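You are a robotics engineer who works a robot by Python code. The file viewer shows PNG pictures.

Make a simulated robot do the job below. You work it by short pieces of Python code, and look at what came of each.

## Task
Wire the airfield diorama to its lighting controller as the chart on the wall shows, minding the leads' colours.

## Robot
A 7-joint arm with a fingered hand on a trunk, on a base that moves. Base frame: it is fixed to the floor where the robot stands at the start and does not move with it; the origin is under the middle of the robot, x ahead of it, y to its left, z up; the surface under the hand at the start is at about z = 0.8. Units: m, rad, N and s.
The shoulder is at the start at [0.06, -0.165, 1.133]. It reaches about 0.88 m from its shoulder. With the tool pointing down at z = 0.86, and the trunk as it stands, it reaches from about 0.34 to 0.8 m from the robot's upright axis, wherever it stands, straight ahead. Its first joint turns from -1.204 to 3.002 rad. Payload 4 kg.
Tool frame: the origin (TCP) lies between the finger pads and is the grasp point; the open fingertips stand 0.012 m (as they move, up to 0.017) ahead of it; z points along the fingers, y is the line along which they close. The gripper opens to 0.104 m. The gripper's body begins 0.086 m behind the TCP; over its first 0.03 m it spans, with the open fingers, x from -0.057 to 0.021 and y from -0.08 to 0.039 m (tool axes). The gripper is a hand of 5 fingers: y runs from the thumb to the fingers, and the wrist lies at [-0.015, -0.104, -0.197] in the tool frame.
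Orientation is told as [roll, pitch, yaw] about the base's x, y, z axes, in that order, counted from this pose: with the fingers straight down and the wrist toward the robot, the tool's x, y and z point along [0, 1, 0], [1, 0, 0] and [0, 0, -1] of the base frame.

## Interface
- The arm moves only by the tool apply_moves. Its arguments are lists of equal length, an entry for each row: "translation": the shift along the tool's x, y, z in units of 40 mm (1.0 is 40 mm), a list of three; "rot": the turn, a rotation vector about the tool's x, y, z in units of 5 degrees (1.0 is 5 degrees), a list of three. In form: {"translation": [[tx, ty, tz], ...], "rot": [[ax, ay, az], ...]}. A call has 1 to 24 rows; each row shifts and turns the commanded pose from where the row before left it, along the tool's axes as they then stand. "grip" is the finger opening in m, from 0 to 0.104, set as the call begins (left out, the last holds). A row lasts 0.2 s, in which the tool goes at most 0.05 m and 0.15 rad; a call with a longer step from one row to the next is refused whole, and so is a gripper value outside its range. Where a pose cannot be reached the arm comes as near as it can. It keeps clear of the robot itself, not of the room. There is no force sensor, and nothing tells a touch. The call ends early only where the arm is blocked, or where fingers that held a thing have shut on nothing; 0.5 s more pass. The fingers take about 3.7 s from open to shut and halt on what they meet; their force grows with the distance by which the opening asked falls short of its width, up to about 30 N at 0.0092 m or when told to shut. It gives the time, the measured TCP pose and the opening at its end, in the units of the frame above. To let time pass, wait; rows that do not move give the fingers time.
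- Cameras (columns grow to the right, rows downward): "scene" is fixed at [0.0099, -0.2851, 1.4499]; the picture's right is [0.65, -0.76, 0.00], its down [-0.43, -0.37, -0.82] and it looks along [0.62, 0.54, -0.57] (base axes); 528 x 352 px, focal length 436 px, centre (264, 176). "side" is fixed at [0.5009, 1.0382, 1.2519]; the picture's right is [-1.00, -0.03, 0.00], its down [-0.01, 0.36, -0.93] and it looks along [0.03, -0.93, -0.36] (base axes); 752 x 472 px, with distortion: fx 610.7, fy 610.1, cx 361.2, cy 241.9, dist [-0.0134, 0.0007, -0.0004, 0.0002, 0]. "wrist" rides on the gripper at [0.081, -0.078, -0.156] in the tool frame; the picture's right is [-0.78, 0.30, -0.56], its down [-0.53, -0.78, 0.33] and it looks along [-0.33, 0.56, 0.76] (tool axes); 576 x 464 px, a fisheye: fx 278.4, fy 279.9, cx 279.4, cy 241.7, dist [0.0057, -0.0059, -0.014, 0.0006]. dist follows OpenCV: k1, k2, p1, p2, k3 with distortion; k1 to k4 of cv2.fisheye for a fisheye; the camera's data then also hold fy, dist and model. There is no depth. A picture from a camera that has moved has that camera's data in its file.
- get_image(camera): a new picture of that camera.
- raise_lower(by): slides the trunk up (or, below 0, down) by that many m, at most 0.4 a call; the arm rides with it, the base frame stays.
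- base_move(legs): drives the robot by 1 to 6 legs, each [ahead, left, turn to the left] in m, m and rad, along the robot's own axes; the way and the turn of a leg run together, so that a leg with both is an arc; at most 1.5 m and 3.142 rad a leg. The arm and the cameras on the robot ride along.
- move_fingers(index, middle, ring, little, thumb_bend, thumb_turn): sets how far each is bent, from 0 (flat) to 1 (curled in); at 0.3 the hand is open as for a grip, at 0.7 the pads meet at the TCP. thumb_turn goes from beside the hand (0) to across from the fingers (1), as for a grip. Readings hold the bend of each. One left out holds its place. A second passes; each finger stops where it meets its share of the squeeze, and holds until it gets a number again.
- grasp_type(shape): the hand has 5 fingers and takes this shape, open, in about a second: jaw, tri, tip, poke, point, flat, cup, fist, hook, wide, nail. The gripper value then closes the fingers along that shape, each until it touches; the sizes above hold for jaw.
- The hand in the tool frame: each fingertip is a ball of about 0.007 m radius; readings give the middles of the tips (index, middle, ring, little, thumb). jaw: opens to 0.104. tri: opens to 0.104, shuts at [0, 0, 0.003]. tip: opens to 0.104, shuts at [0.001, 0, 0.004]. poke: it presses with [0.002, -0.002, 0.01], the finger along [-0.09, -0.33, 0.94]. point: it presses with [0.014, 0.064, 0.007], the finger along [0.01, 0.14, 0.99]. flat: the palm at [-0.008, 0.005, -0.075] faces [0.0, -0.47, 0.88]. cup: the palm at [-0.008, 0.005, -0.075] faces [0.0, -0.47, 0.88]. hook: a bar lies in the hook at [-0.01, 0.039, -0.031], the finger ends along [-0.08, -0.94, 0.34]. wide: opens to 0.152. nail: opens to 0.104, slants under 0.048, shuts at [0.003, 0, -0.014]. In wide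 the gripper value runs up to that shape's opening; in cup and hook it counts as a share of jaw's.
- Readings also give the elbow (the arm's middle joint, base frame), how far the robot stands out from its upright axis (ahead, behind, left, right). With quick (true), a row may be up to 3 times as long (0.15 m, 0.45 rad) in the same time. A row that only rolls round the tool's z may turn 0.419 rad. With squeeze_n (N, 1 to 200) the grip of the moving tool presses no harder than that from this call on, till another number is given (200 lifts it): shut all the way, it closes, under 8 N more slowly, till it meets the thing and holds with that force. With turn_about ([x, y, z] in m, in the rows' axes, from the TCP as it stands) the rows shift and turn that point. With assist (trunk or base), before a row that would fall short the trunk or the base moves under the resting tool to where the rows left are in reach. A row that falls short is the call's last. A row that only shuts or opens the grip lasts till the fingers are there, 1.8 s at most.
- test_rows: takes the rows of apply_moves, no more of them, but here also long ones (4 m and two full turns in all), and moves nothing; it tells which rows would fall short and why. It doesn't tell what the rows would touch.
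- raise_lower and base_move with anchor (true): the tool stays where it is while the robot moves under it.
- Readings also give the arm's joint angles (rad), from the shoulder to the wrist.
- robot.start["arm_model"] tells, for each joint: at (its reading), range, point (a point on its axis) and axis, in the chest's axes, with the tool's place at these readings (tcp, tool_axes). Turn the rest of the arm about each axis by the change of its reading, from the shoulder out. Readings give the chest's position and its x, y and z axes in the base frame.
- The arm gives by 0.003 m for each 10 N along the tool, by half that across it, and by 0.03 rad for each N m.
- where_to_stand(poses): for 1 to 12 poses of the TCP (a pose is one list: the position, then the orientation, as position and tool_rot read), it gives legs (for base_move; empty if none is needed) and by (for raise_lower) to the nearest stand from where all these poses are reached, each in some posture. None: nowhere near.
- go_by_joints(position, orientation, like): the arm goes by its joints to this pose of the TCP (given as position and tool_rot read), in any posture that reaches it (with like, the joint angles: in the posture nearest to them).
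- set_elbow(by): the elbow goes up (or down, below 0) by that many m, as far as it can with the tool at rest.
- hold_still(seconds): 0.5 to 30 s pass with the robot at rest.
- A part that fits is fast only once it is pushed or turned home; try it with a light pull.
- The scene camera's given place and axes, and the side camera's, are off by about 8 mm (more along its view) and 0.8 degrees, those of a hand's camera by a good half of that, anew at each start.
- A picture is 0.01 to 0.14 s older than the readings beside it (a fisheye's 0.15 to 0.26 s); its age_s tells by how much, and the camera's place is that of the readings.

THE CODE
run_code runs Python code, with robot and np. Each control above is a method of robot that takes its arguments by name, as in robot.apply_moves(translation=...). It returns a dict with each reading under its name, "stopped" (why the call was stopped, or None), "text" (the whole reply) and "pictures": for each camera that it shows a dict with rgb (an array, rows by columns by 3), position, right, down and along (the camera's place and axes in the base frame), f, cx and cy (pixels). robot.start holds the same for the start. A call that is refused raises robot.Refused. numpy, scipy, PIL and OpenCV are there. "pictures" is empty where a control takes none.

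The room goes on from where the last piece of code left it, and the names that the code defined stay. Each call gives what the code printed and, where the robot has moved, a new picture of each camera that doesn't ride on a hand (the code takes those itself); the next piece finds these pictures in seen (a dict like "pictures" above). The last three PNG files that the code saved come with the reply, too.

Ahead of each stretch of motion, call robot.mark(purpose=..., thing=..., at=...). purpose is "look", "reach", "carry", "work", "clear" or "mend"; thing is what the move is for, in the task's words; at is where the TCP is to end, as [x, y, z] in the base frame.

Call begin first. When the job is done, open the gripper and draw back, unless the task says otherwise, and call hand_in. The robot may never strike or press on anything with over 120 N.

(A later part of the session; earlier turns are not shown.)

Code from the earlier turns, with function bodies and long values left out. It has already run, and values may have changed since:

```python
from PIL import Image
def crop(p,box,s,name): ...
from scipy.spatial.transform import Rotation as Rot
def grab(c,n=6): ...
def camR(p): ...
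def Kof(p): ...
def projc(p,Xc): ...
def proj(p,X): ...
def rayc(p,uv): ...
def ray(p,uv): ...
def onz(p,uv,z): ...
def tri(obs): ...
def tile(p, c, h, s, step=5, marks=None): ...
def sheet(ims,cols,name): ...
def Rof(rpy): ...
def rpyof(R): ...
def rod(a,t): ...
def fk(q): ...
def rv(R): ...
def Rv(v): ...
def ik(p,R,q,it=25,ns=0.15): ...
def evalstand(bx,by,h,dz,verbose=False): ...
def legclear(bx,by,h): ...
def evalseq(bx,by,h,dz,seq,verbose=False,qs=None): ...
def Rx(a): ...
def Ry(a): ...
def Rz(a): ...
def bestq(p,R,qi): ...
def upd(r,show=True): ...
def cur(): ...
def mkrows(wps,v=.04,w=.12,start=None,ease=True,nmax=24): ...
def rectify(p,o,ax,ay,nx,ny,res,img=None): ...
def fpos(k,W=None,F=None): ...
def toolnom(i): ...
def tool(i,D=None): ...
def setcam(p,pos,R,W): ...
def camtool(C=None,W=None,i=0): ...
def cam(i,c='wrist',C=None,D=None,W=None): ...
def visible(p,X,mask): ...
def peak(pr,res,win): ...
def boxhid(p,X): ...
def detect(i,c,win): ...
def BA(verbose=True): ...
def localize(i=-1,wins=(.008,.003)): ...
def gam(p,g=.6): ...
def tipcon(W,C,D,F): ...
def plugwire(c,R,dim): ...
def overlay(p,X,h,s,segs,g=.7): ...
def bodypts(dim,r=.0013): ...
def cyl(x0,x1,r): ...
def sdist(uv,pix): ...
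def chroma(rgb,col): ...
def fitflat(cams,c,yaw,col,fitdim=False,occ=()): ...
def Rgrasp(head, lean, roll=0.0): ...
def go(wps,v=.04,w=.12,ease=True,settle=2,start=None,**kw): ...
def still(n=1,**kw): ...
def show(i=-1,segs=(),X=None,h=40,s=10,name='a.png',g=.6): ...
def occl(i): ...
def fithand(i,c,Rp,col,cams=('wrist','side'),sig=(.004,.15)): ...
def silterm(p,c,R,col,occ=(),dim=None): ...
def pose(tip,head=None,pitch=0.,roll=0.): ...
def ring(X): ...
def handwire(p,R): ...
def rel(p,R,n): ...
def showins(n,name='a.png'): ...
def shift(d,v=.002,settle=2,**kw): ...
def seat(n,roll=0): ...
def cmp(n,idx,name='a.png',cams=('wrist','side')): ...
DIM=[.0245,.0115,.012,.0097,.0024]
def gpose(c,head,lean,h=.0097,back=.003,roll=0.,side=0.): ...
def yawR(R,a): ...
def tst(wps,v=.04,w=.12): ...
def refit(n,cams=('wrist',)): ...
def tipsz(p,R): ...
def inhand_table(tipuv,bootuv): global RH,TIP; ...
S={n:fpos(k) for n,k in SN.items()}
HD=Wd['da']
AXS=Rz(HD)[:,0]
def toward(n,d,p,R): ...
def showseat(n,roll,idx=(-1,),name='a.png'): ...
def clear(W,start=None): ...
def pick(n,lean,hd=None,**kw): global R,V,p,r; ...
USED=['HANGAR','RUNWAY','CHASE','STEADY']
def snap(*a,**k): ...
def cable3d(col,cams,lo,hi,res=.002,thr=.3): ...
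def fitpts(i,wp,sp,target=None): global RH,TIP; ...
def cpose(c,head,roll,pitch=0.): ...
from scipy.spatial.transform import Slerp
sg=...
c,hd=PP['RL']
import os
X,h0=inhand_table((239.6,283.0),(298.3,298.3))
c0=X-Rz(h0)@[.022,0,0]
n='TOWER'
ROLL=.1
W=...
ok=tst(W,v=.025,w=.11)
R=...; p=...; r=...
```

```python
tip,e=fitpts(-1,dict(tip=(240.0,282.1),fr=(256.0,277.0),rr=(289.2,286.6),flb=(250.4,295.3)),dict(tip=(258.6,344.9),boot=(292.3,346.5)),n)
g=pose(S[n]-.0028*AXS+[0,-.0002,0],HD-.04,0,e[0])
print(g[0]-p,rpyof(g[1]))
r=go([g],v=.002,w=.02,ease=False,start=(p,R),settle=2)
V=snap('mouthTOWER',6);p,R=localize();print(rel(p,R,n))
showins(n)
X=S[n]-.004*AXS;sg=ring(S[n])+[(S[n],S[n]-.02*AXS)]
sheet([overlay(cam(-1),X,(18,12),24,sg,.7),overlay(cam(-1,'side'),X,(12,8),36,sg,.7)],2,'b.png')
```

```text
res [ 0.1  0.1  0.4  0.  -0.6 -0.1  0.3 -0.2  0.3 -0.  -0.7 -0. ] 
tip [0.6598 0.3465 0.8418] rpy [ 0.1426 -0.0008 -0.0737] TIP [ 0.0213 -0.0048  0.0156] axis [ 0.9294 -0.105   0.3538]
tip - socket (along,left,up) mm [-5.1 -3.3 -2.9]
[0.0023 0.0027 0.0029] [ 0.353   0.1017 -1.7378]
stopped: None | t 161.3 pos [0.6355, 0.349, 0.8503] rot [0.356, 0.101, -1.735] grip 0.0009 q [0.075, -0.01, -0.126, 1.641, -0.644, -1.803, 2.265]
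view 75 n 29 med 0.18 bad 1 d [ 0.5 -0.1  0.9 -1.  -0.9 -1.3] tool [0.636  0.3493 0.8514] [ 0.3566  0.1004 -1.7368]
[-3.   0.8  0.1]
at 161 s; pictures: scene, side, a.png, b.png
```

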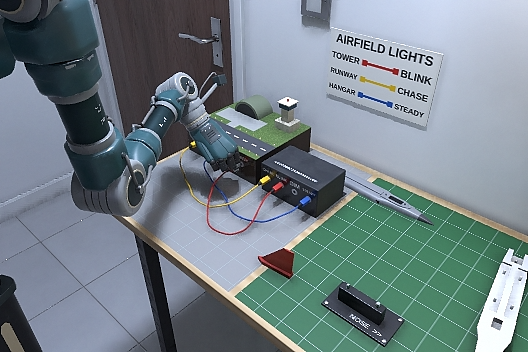

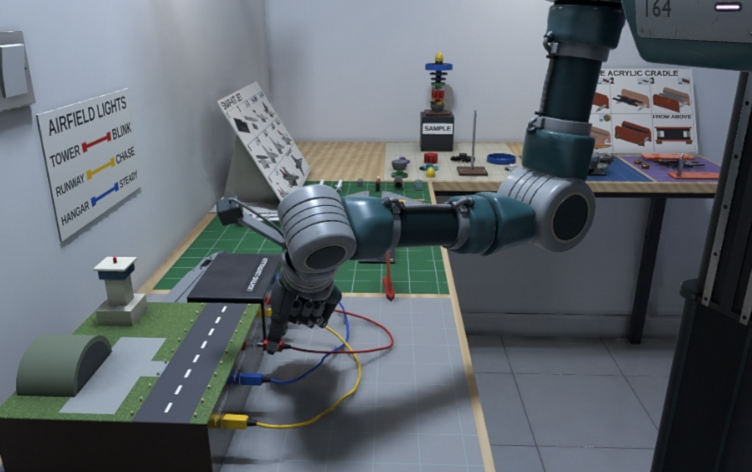

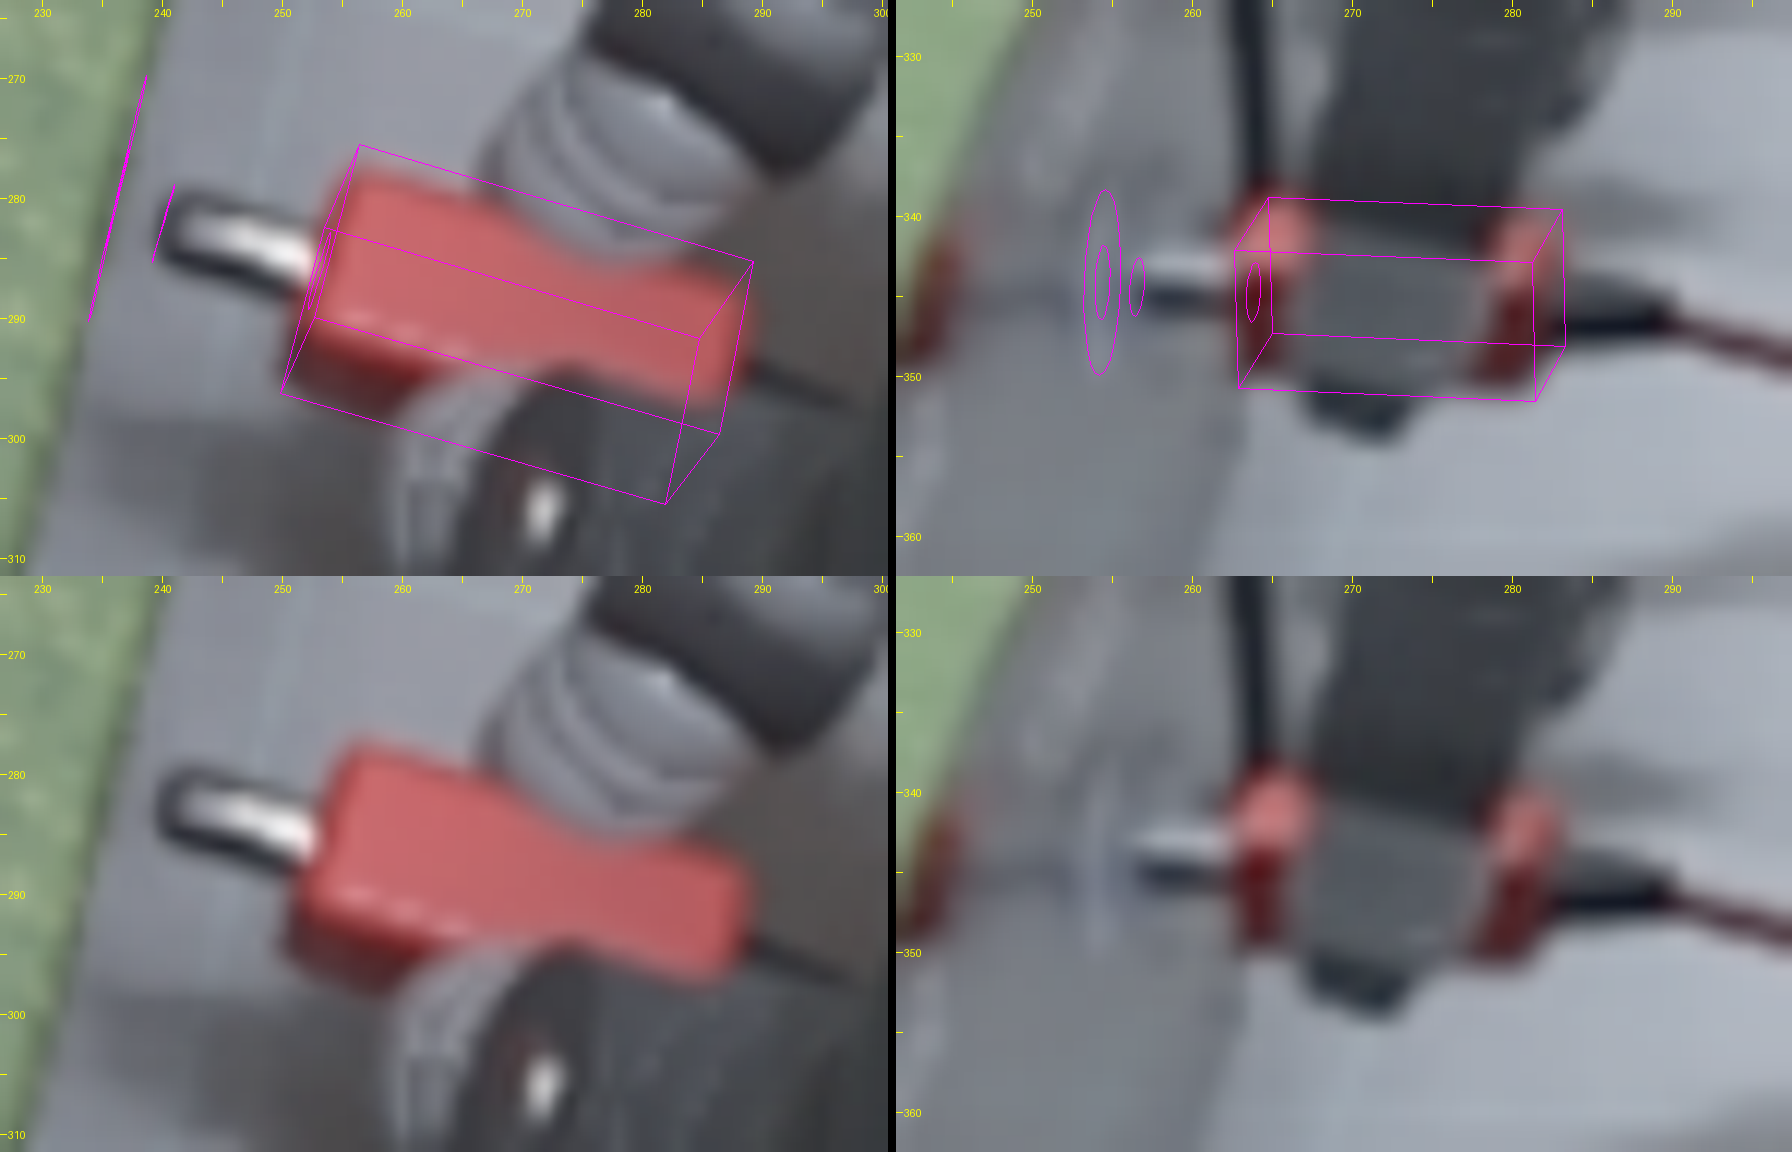

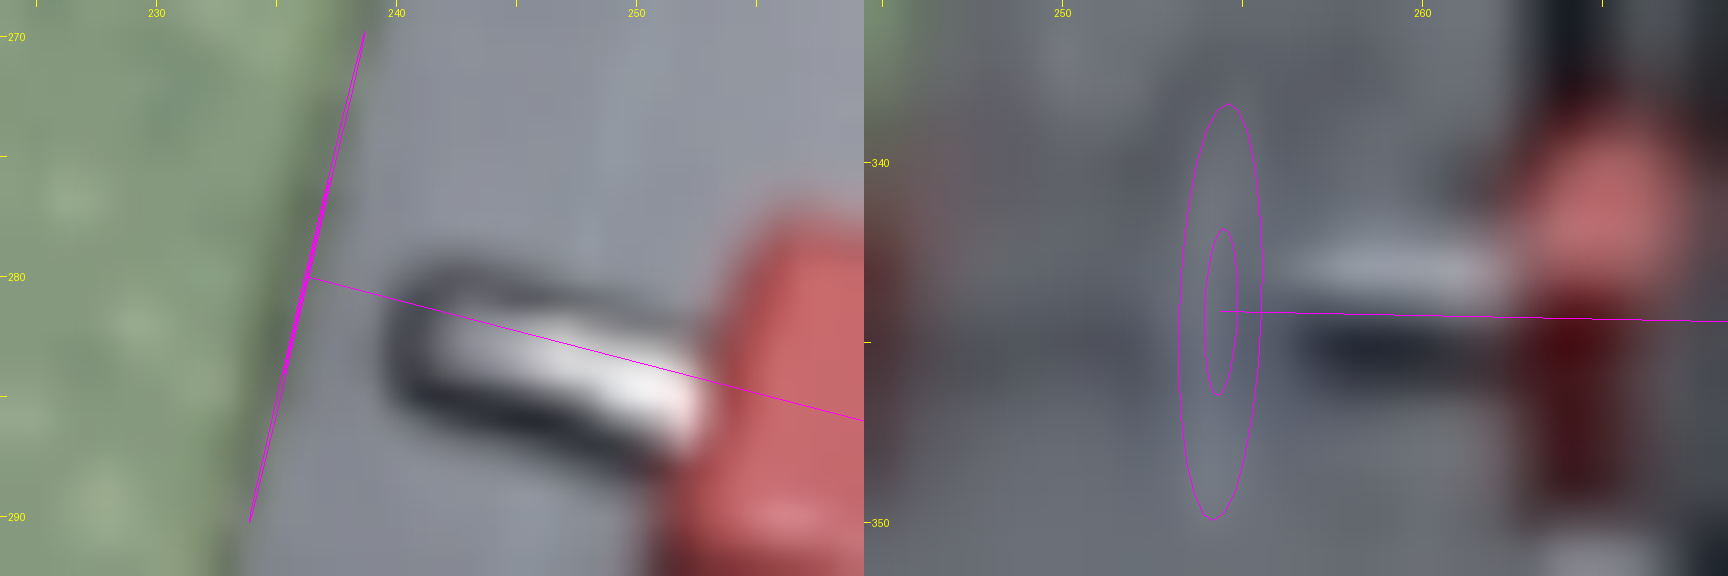

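```python
tip,e=fitpts(-1,dict(tip=(239.8,282.3),fr=(255.7,277.1),rr=(288.9,286.6),flb=(250.0,295.5)),dict(tip=(256.3,344.0),boot=(290.2,345.8)),n)
g=toward(n,-.0015,p,R);d=g[0]-p+[0,-.0003,0];print(d)
r=shift(d,v=.002)
V=snap('mouthTOWER2',6);p,R=localize();print(rel(p,R,n))
showins(n)
sheet([overlay(cam(-1),X,(18,12),24,sg,.7),overlay(cam(-1,'side'),X,(12,8),36,sg,.7)],2,'b.png')
```

```text
res [ 0.   0.1  0.6  0.  -0.5 -0.1  0.4 -0.1 -0.   0.  -0.9 -0. ] 
tip [0.6622 0.351  0.8457] rpy [ 0.1524 -0.0205 -0.0516] TIP [ 0.0218 -0.0054  0.0148] axis [ 0.9339 -0.1155  0.3383]
tip - socket (along,left,up) mm [-2.8  1.3  1.1]
[ 0.0013 -0.0016 -0.0011]
stopped: None | t 162.2 pos [0.638, 0.3461, 0.85] rot [0.356, 0.099, -1.735] grip 0.0009 q [0.077, -0.009, -0.122, 1.635, -0.641, -1.796, 2.265]
view 76 n 27 med 0.15 bad 0 d [-0.7  1.2 -0.3  0.7 -0.1 -1.6] tool [0.6367 0.3475 0.8502] [ 0.3553  0.1001 -1.7365]
[-2.1 -0.5 -0.2]
at 162 s; pictures: scene, side, a.png, b.png
```

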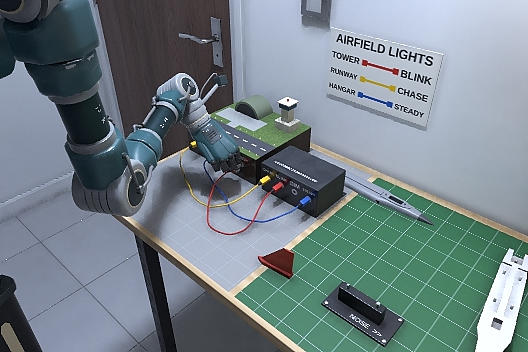

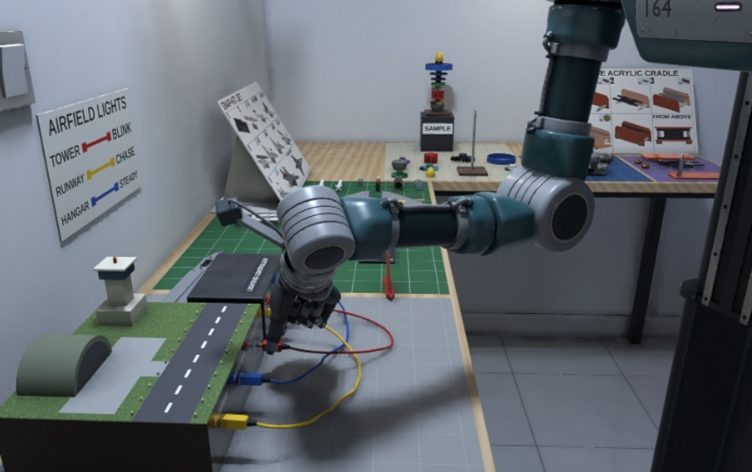

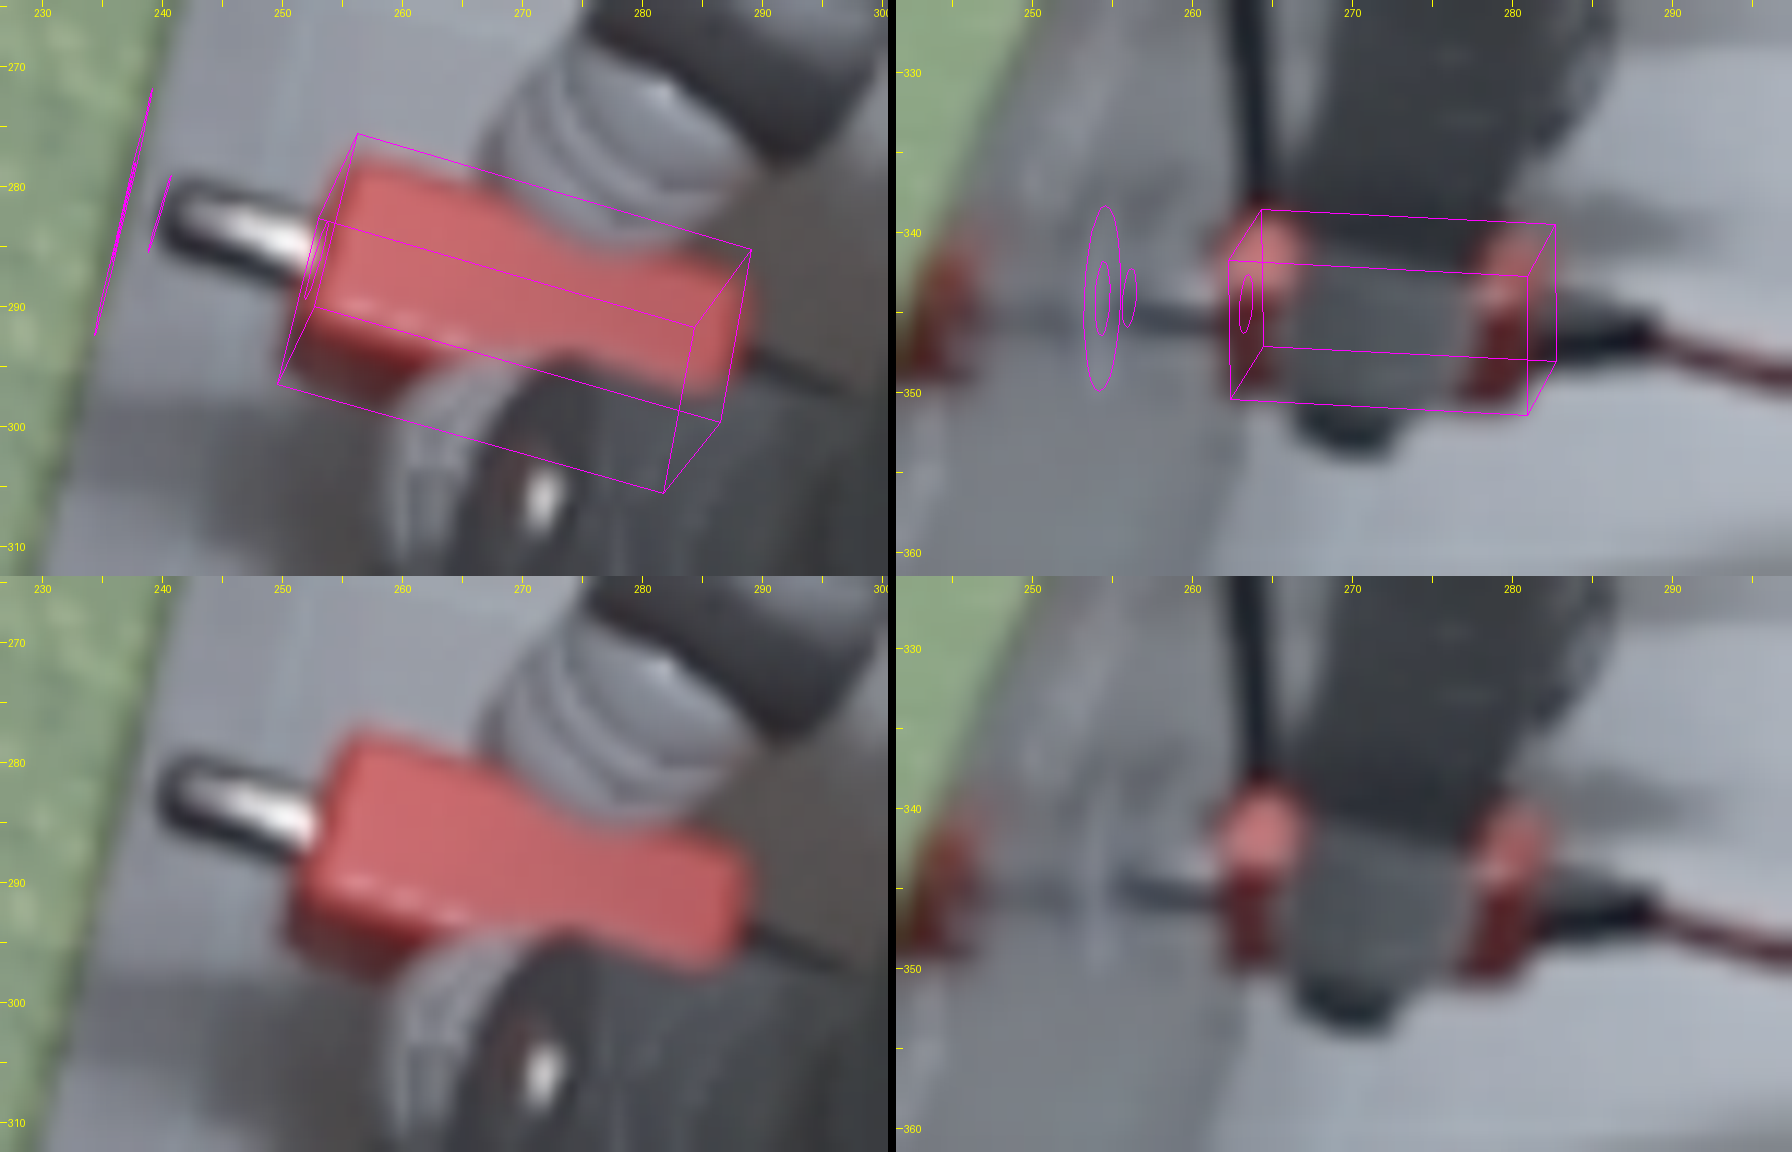

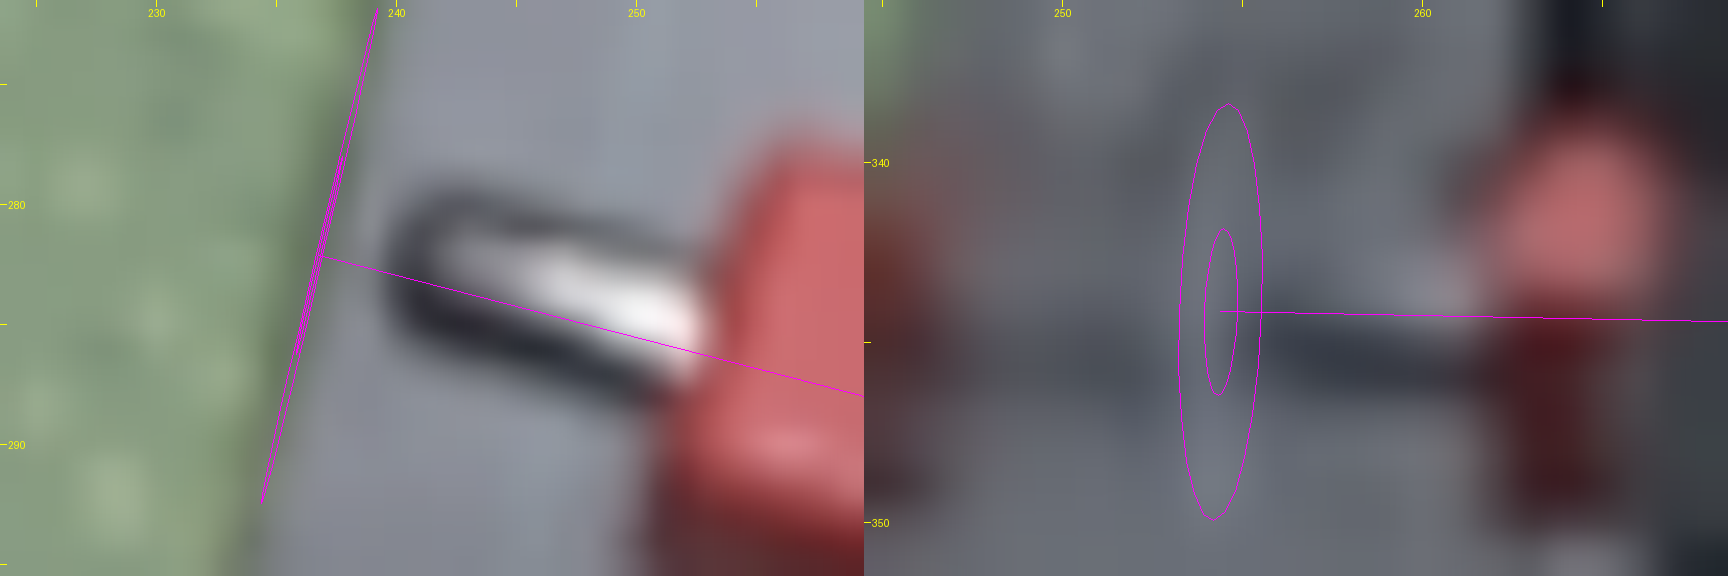

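```python
robot.mark(purpose='work',thing='red lead, left plug into TOWER socket',at=[float(v) for v in toward(n,.010,p,R)[0]])
r=shift(.0055*AXS+[0,.0004,.0003],v=.002)
V=snap('halfTOWER',6);p,R=localize();print(rel(p,R,n),r['fingertips'])
showins(n)
X=S[n]-.016*AXS;sg=ring(S[n])+[(S[n],S[n]-.045*AXS)]
sheet([overlay(cam(-1),X,(36,24),12,sg,.7),overlay(cam(-1,'side'),X,(27,18),16,sg,.7)],2,'b.png')
```

```text
stopped: None | t 163.7 pos [0.6422, 0.3491, 0.8516] rot [0.354, 0.099, -1.735] grip 0.0004 q [0.091, -0.009, -0.117, 1.621, -0.639, -1.796, 2.26]
view 77 n 23 med 0.13 bad 0 d [-0.1 -1.  -0.7  0.6 -0.2 -1.2] tool [0.6415 0.3476 0.8507] [ 0.3541  0.1    -1.737 ]
[ 2.7 -0.2  0.2] [[0.0003, 0.0069, 0.0057], [-0.0098, -0.0015, -0.0589], [-0.0248, -0.0041, -0.0659], [-0.037, -0.0044, -0.0714], [-0.0006, -0.0134, 0.0034]]
at 164 s; pictures: scene, side, a.png, b.png
```

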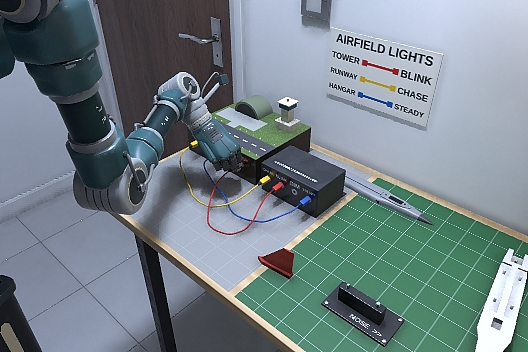

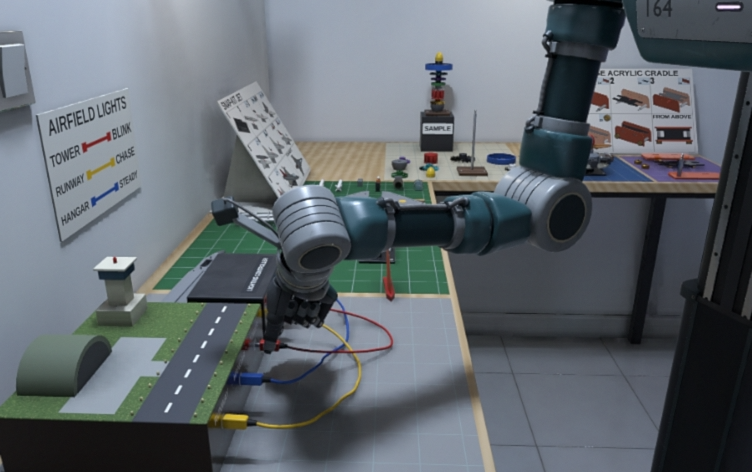

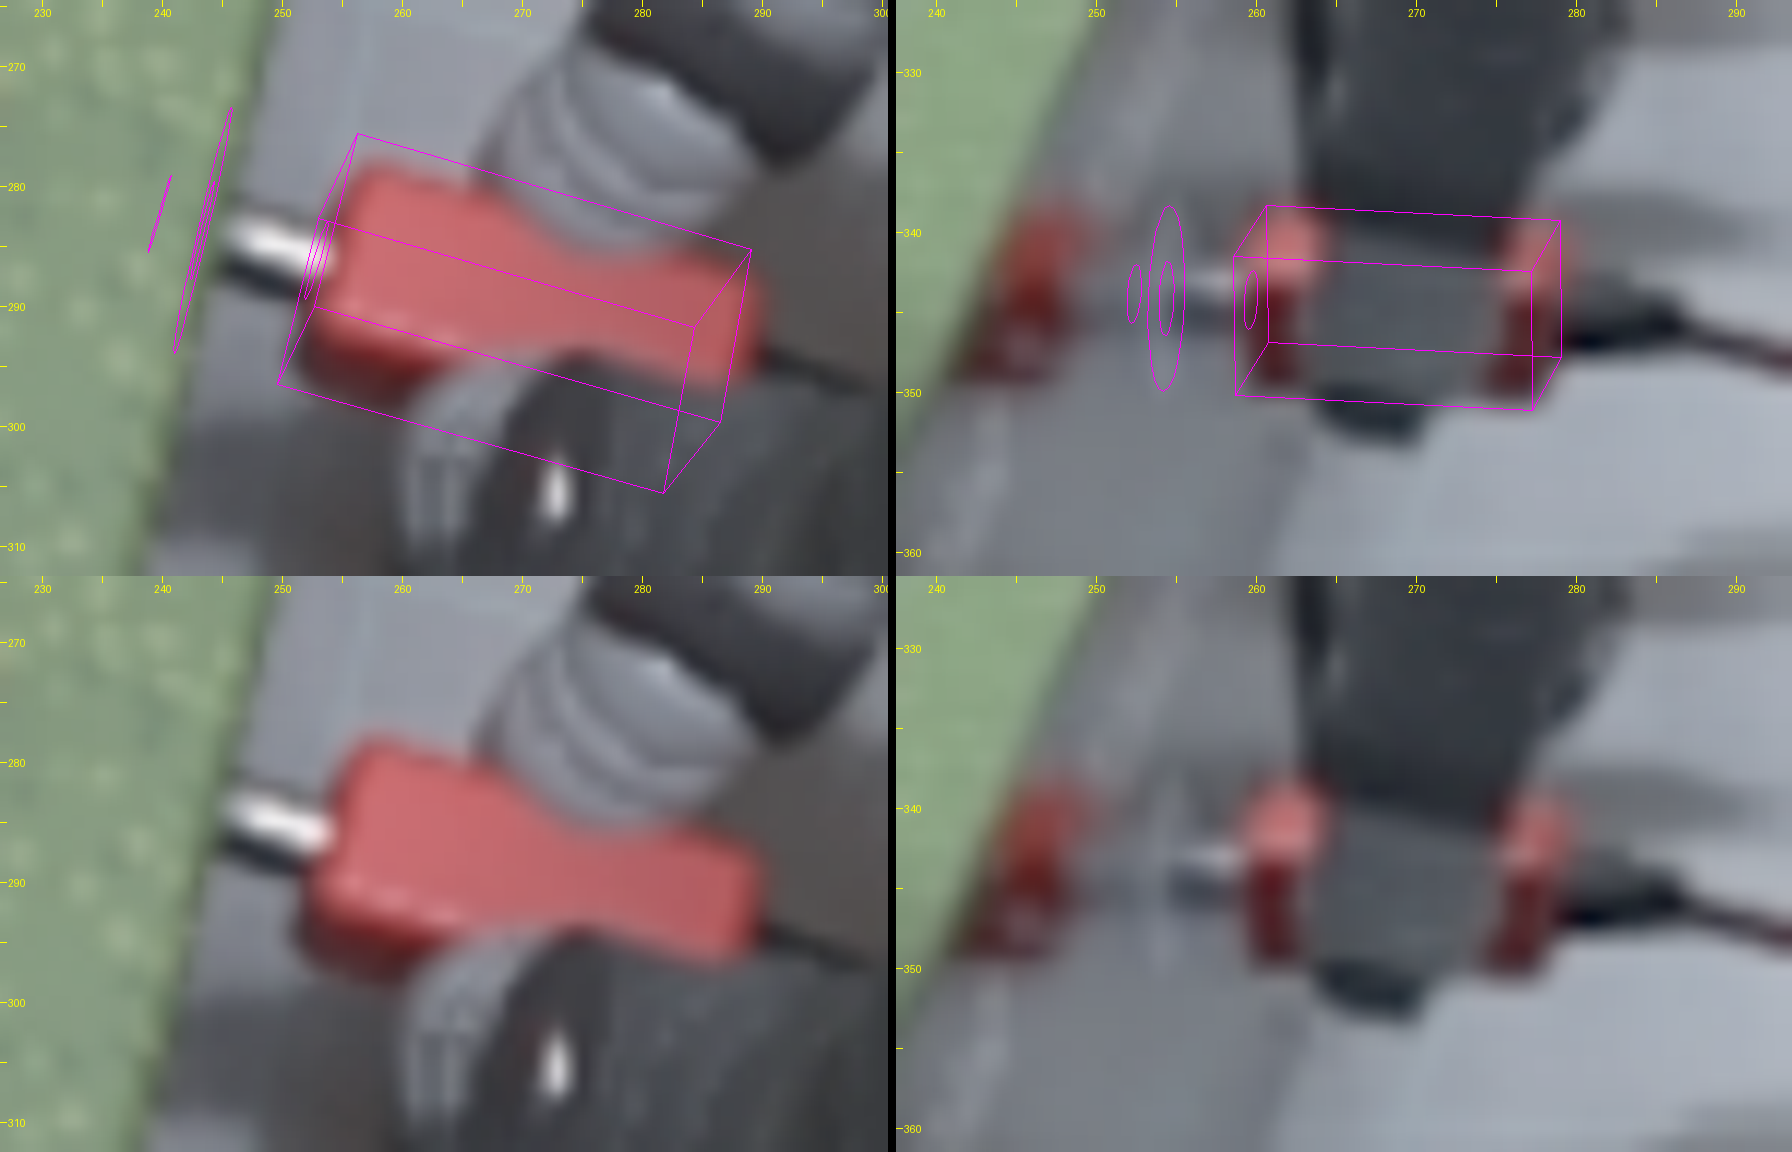

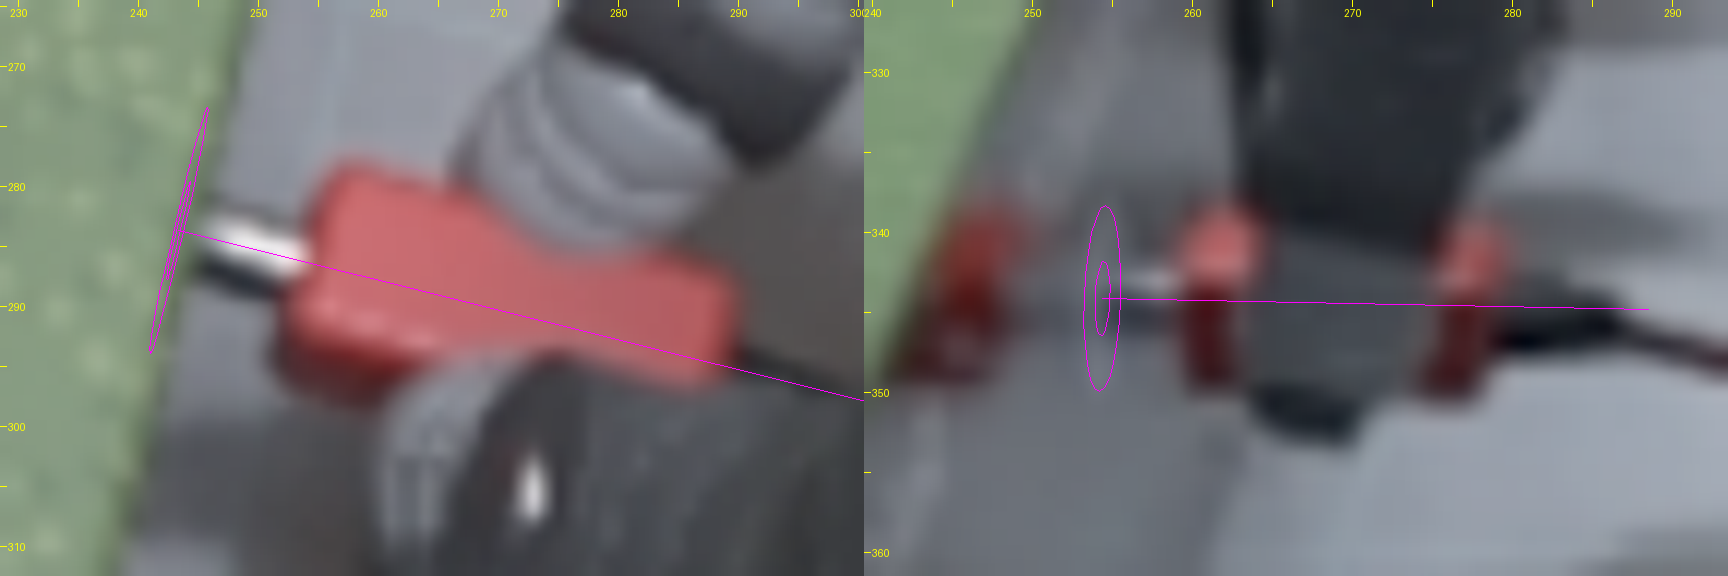

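```python
r=shift(.0168*AXS+[0,.003,-.0004],v=.0025)
V=snap('inTOWER',6);p,R=localize();print(rel(p,R,n),r['fingertips'])
showseat(n,.13)
```

```text
stopped: None | t 165.7 pos [0.6531, 0.3487, 0.8513] rot [0.348, 0.099, -1.742] grip 0.0005 q [0.133, 0.003, -0.117, 1.571, -0.62, -1.799, 2.265]
view 78 n 24 med 0.17 bad 1 d [-0.4  0.8  0.1 -1.2  0.5 -0.8] tool [0.6523 0.3489 0.8512] [ 0.3474  0.097  -1.7421]
[13.5  1.2  0.6] [[0.0021, 0.0099, 0.0052], [-0.0094, -0.0023, -0.0574], [-0.0248, -0.0041, -0.0659], [-0.037, -0.0044, -0.0714], [-0.0034, -0.0099, 0.0017]]
at 166 s; pictures: scene, side, a.png
```

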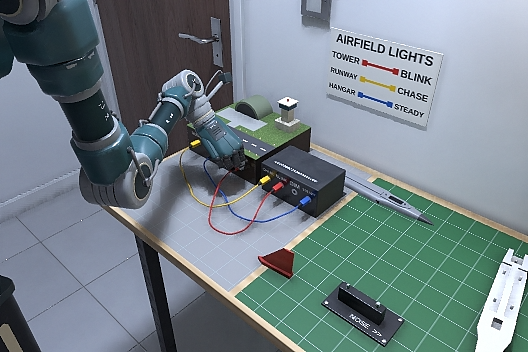

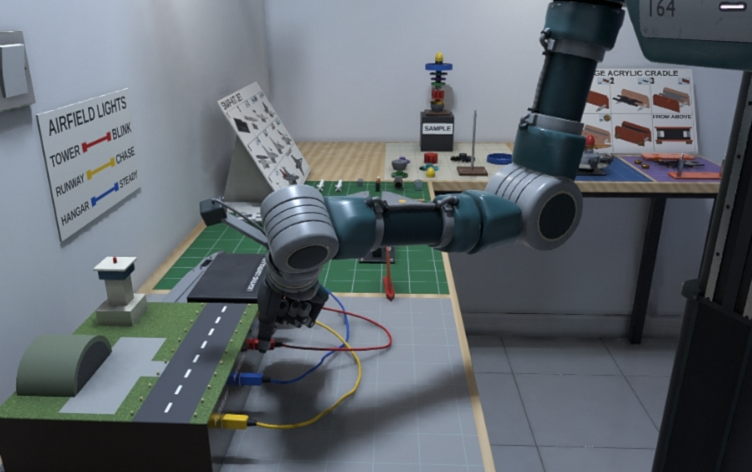

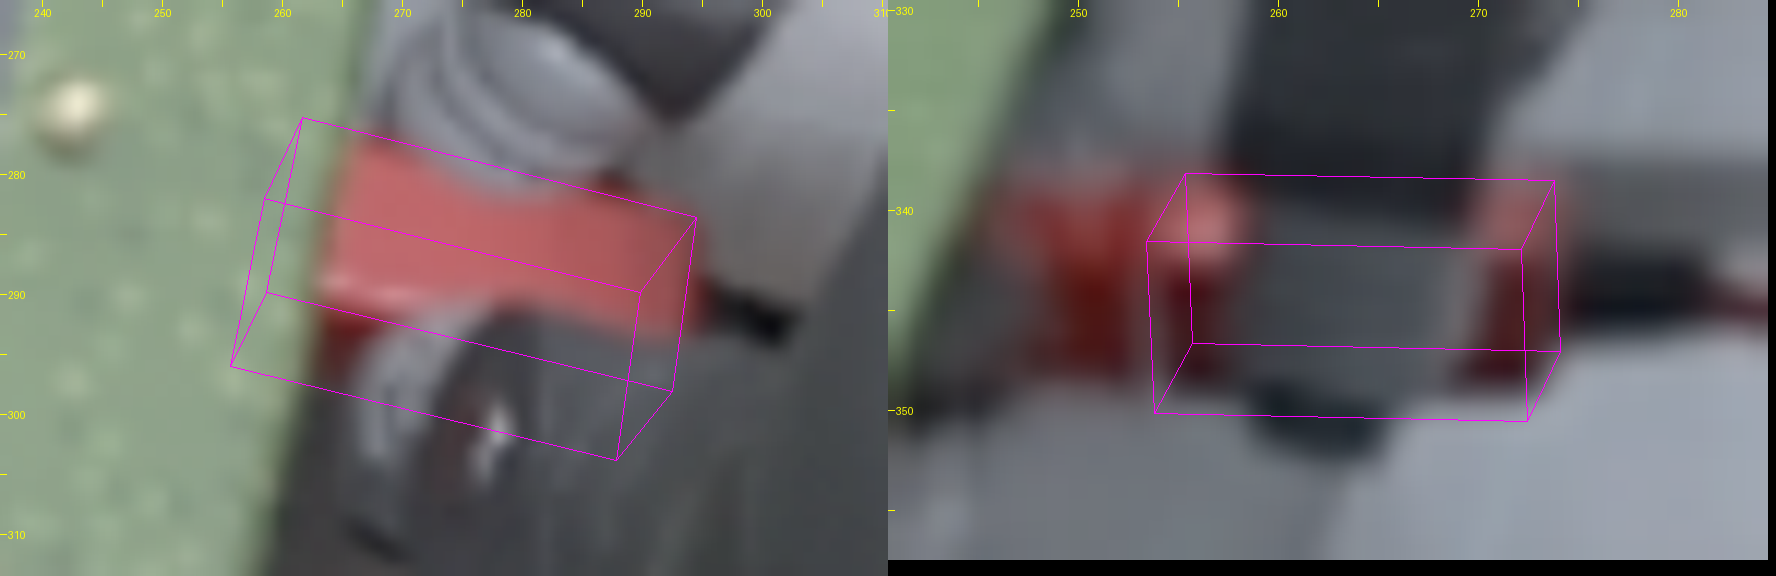

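```python
r=shift(-.012*AXS+[0,-.0022,0],v=.003)
V=snap('pullTOWER',6);p,R=localize();print(rel(p,R,n),r['fingertips'])
showseat(n,.13,(-2,-1))
```

```text
stopped: None | t 167.2 pos [0.6499, 0.3498, 0.8507] rot [0.356, 0.098, -1.732] grip 0.0007 q [0.106, 0.002, -0.122, 1.606, -0.628, -1.794, 2.265]
view 79 n 23 med 0.15 bad 0 d [-0.1 -0.   0.3  0.3  0.3 -1.3] tool [0.6492 0.3491 0.851 ] [ 0.3561  0.1004 -1.7345]
[10.4  1.5  0.6] [[0.0011, 0.0093, 0.0053], [-0.0094, -0.0023, -0.0574], [-0.0248, -0.0041, -0.0659], [-0.037, -0.0044, -0.0714], [-0.0002, -0.011, 0.0024]]
at 167 s; pictures: scene, side, a.png
```

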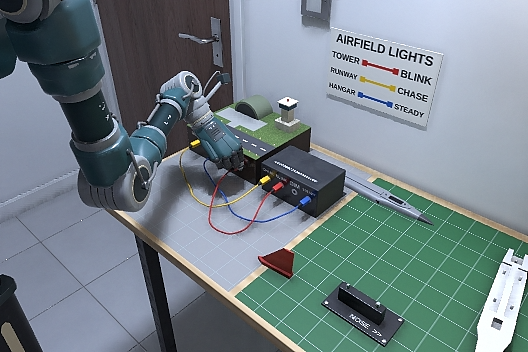

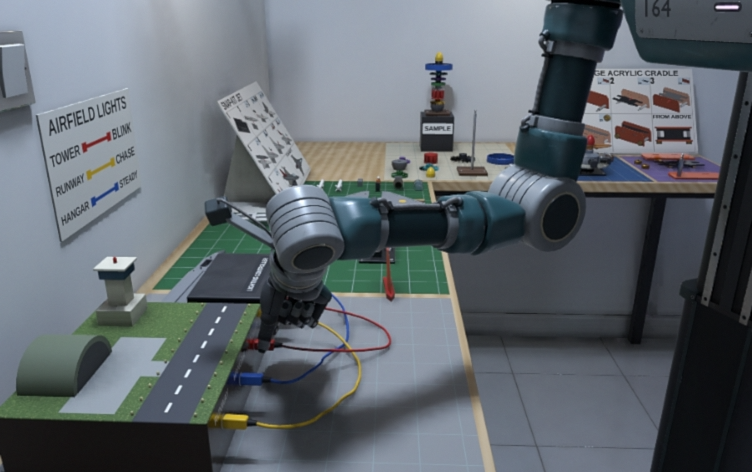

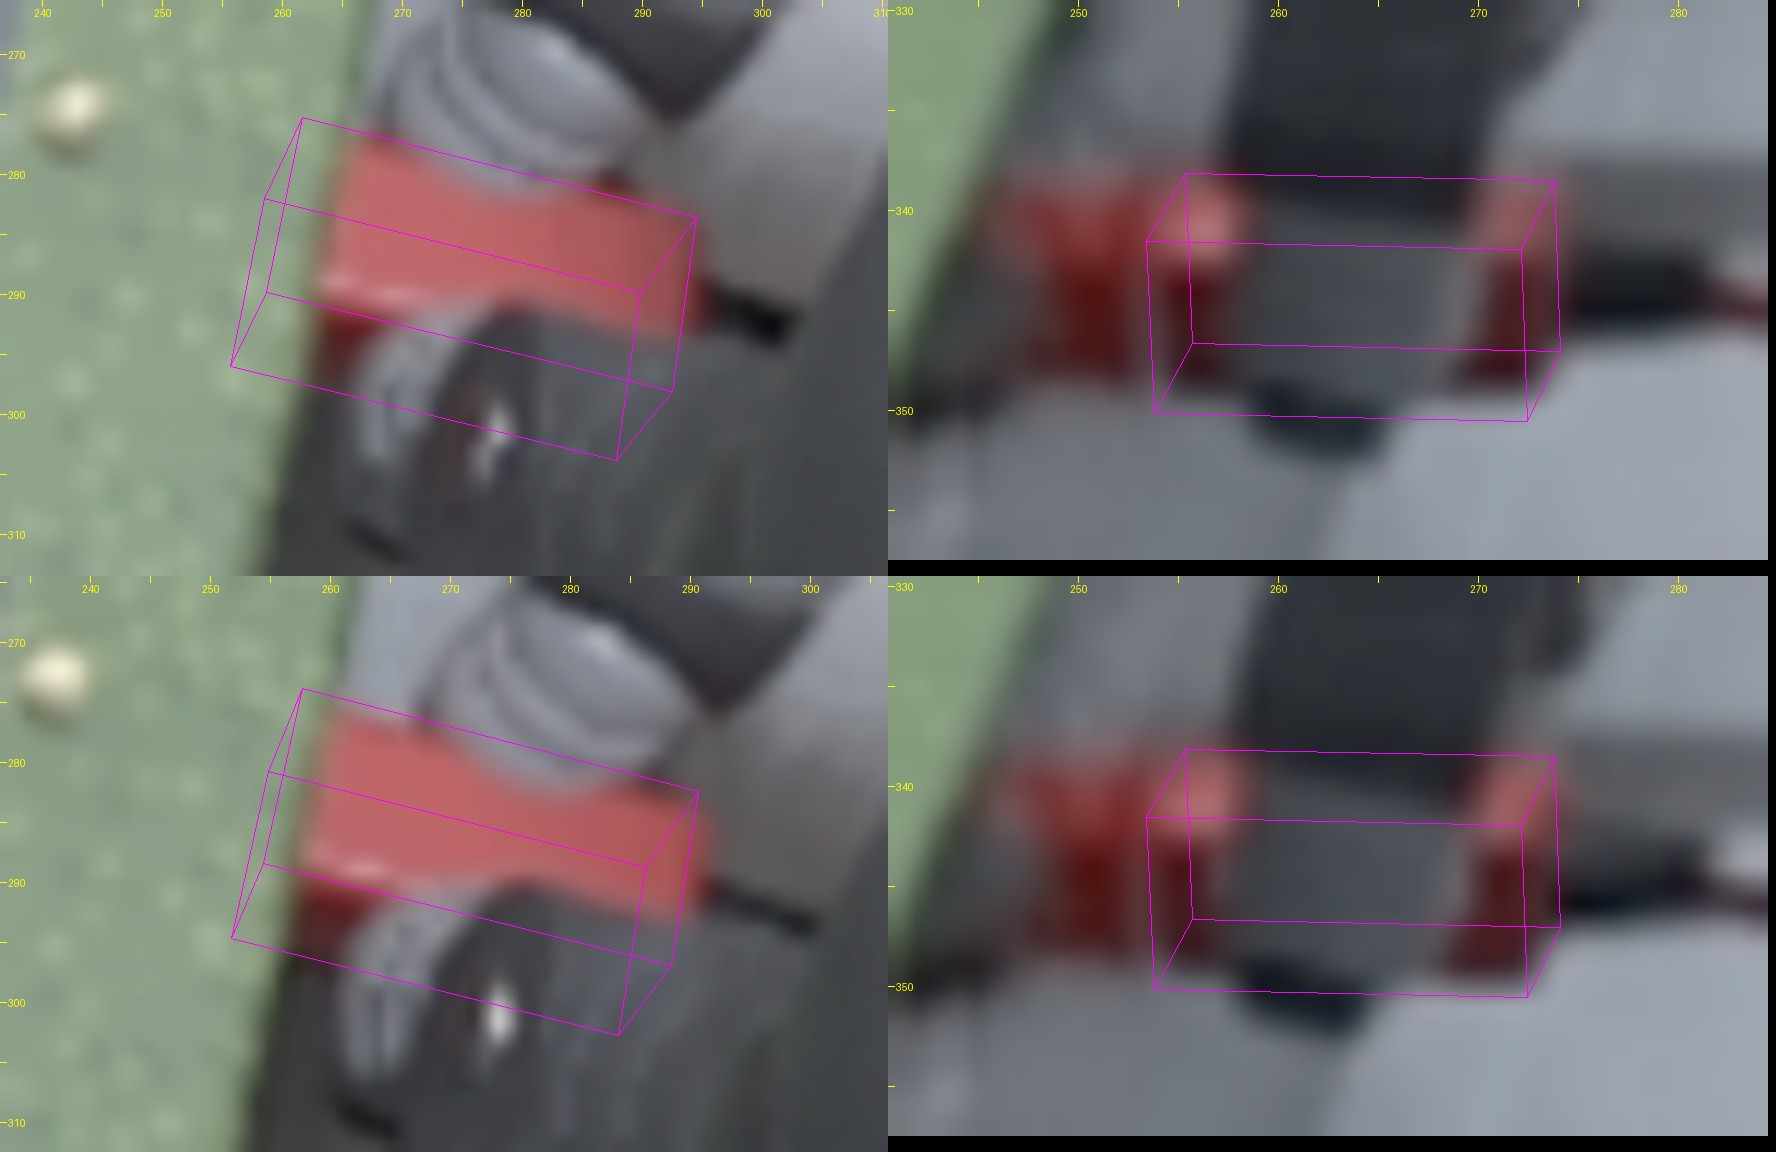

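```python
pe=np.array([.50,.38,.975])
W=[(p+[-.012,-.002,.035],R),(np.array([.59,.355,.93]),R),(pe,R)]
clear(W,(p,R));ok=tst(W,v=.03)
if ok:
    robot.mark(purpose='clear',thing='red lead, left plug in TOWER',at=[float(v) for v in pe])
    r=still(grip=.026)
    V=snap('relTOWER',4);p,R=localize();print(r['fingertips'])
    W[0]=(p+[-.012,-.002,.035],R);W=[(w[0],R) for w in W]
    r=go(W,v=.028,start=(p,R),settle=2,grip=.06)
    V=snap('end',8);p,R=localize()
    Image.fromarray(cam(-1)['rgb']).resize((1440,1160),Image.BICUBIC).save('a.png')
    NS=['RUNWAY','HANGAR','TOWER','CHASE','BLINK','STEADY']
    sheet([overlay(cam(-1,'side'),S[k]-.014*AXS,(24,14),12,seat(k,.1),.65) for k in NS]+[overlay(cam(-1),S[k]-.014*AXS,(24,18),12,[],.65) for k in NS],3,'b.png')
    Image.fromarray(cam(-1,'scene')['rgb']).crop((160,80,380,290)).resize((1320,1260),Image.BICUBIC).save('c.png')
```

```text
{'dio': 0.01, 'ctl': 0.026, 'fin': 0.242, 'fin2': 0.227, 'fin3': 0.208, 'nose': 0.361, 'ychase': 0.042, 'yrun': 0.115, 'rblink': 0.084}
8 would fall short: row 7, 8 (row 7: the arm would meet the robot's body; short by 0.029 m and 0.0 rad; another posture of the arm reaches the last pose; with assist the robot looks for a place from which the rows are in reach)
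at 167 s; pictures: scene, side
```

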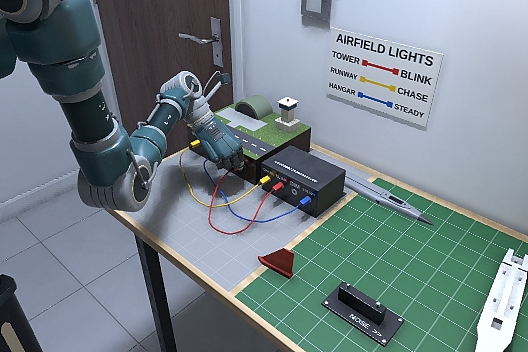

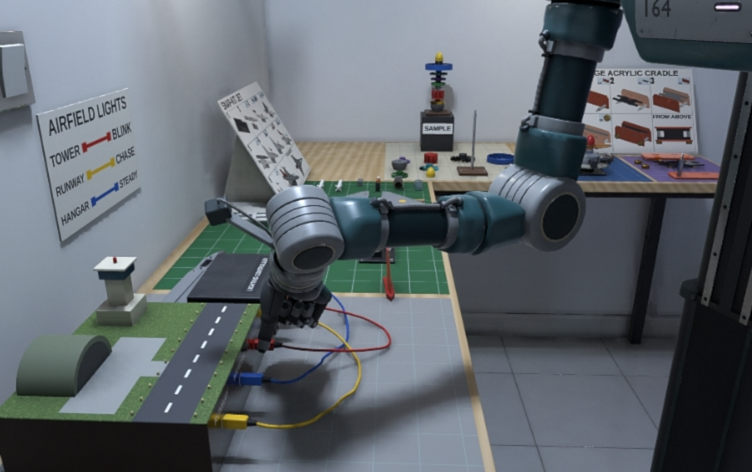

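```python
for pe,Re in [([.55,.35,.96],R),([.55,.35,.97],Rz(.5)@R),([.53,.35,.98],Rz(.5)@Ry(-.2)@R),([.52,.33,.98],Rz(.7)@Ry(-.25)@R)]:
    pe=np.array(pe);sl=Slerp([0,1],Rot.from_matrix([R,Re]))
    W=[(p+[-.012,-.002,.035],R),(np.array([.6,.35,.93]),sl(.35).as_matrix()),(pe,Re)]
    clear(W,(p,R));tst(W,v=.028)
```

```text
{'dio': 0.01, 'ctl': 0.026, 'fin': 0.242, 'fin2': 0.227, 'fin3': 0.208, 'nose': 0.361, 'ychase': 0.042, 'yrun': 0.115, 'rblink': 0.084}
7 every row is in reach
{'dio': 0.01, 'ctl': 0.026, 'fin': 0.242, 'fin2': 0.227, 'fin3': 0.208, 'nose': 0.359, 'ychase': 0.042, 'yrun': 0.115, 'rblink': 0.084}
8 every row is in reach
{'dio': 0.01, 'ctl': 0.026, 'fin': 0.236, 'fin2': 0.227, 'fin3': 0.208, 'nose': 0.353, 'ychase': 0.042, 'yrun': 0.115, 'rblink': 0.084}
8 every row is in reach
{'dio': 0.01, 'ctl': 0.026, 'fin': 0.207, 'fin2': 0.206, 'fin3': 0.203, 'nose': 0.322, 'ychase': 0.042, 'yrun': 0.115, 'rblink': 0.084}
9 every row is in reach
at 167 s; pictures: scene, side
```

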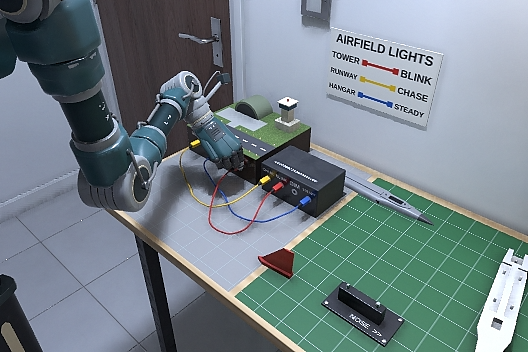

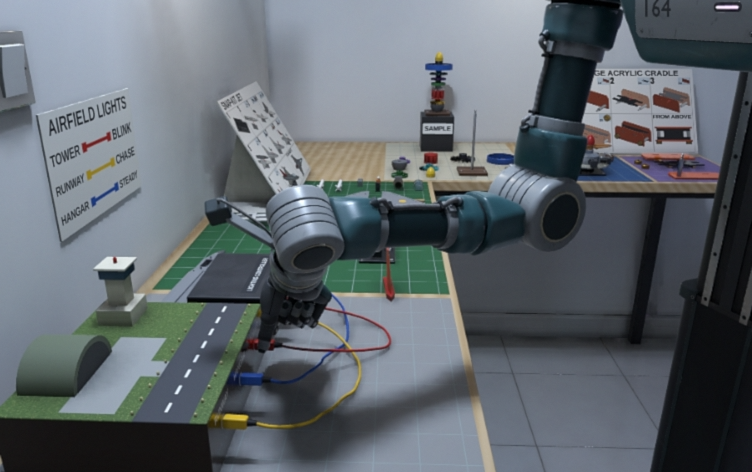

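```python
pe=np.array([.53,.35,.98])
robot.mark(purpose='clear',thing='red lead, left plug in TOWER',at=[float(v) for v in pe])
r=still(grip=.026)
V=snap('relTOWER',4);p,R=localize();print(r['fingertips'])
Re=Rz(.5)@Ry(-.2)@R;sl=Slerp([0,1],Rot.from_matrix([R,Re]))
W=[(p+[-.012,-.002,.035],R),(np.array([.6,.35,.93]),sl(.35).as_matrix()),(pe,Re)]
assert r['grip_width']>.02
r=go(W,v=.028,start=(p,R),settle=2,grip=.06)
V=snap('end',8);p,R=localize()
Image.fromarray(cam(-1)['rgb']).resize((1440,1160),Image.BICUBIC).save('a.png')
NS=['RUNWAY','HANGAR','TOWER','CHASE','BLINK','STEADY']
sheet([overlay(cam(-1,'side'),S[k]-.014*AXS,(24,18),12,seat(k,.1),.65) for k in NS]+[overlay(cam(-1),S[k]-.014*AXS,(24,18),12,[],.65) for k in NS],3,'b.png')
Image.fromarray(cam(-1,'scene')['rgb']).crop((160,80,380,290)).resize((1320,1260),Image.BICUBIC).save('c.png')
```

```text
stopped: None | t 169.4 pos [0.6478, 0.3473, 0.8517] rot [0.356, 0.1, -1.735] grip 0.0278 q [0.105, 0.002, -0.12, 1.606, -0.628, -1.794, 2.267]
view 80 n 21 med 0.11 bad 0 d [-0.5  0.4 -0.3 -0.4 -0.  -0.6] tool [0.648  0.3483 0.8507] [ 0.3556  0.1006 -1.7364]
[[0.0003, 0.0206, 0.0038], [-0.0091, -0.0042, -0.0482], [-0.025, -0.0069, -0.0556], [-0.0357, -0.0074, -0.0627], [-0.0004, -0.021, 0.0025]]
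stopped: None | t 172.3 pos [0.53, 0.3501, 0.9809] rot [0.56, 0.131, -1.216] grip 0.0578 q [-0.346, 0.208, -0.346, 2.414, -0.641, -1.759, 2.026]
view 81 n 25 med 0.11 bad 1 d [-2.  -0.7 -0.3  0.4  0.1  0.1] tool [0.5276 0.3495 0.9798] [ 0.5598  0.1319 -1.2166]
at 172 s; pictures: scene, side, a.png, b.png, c.png
```

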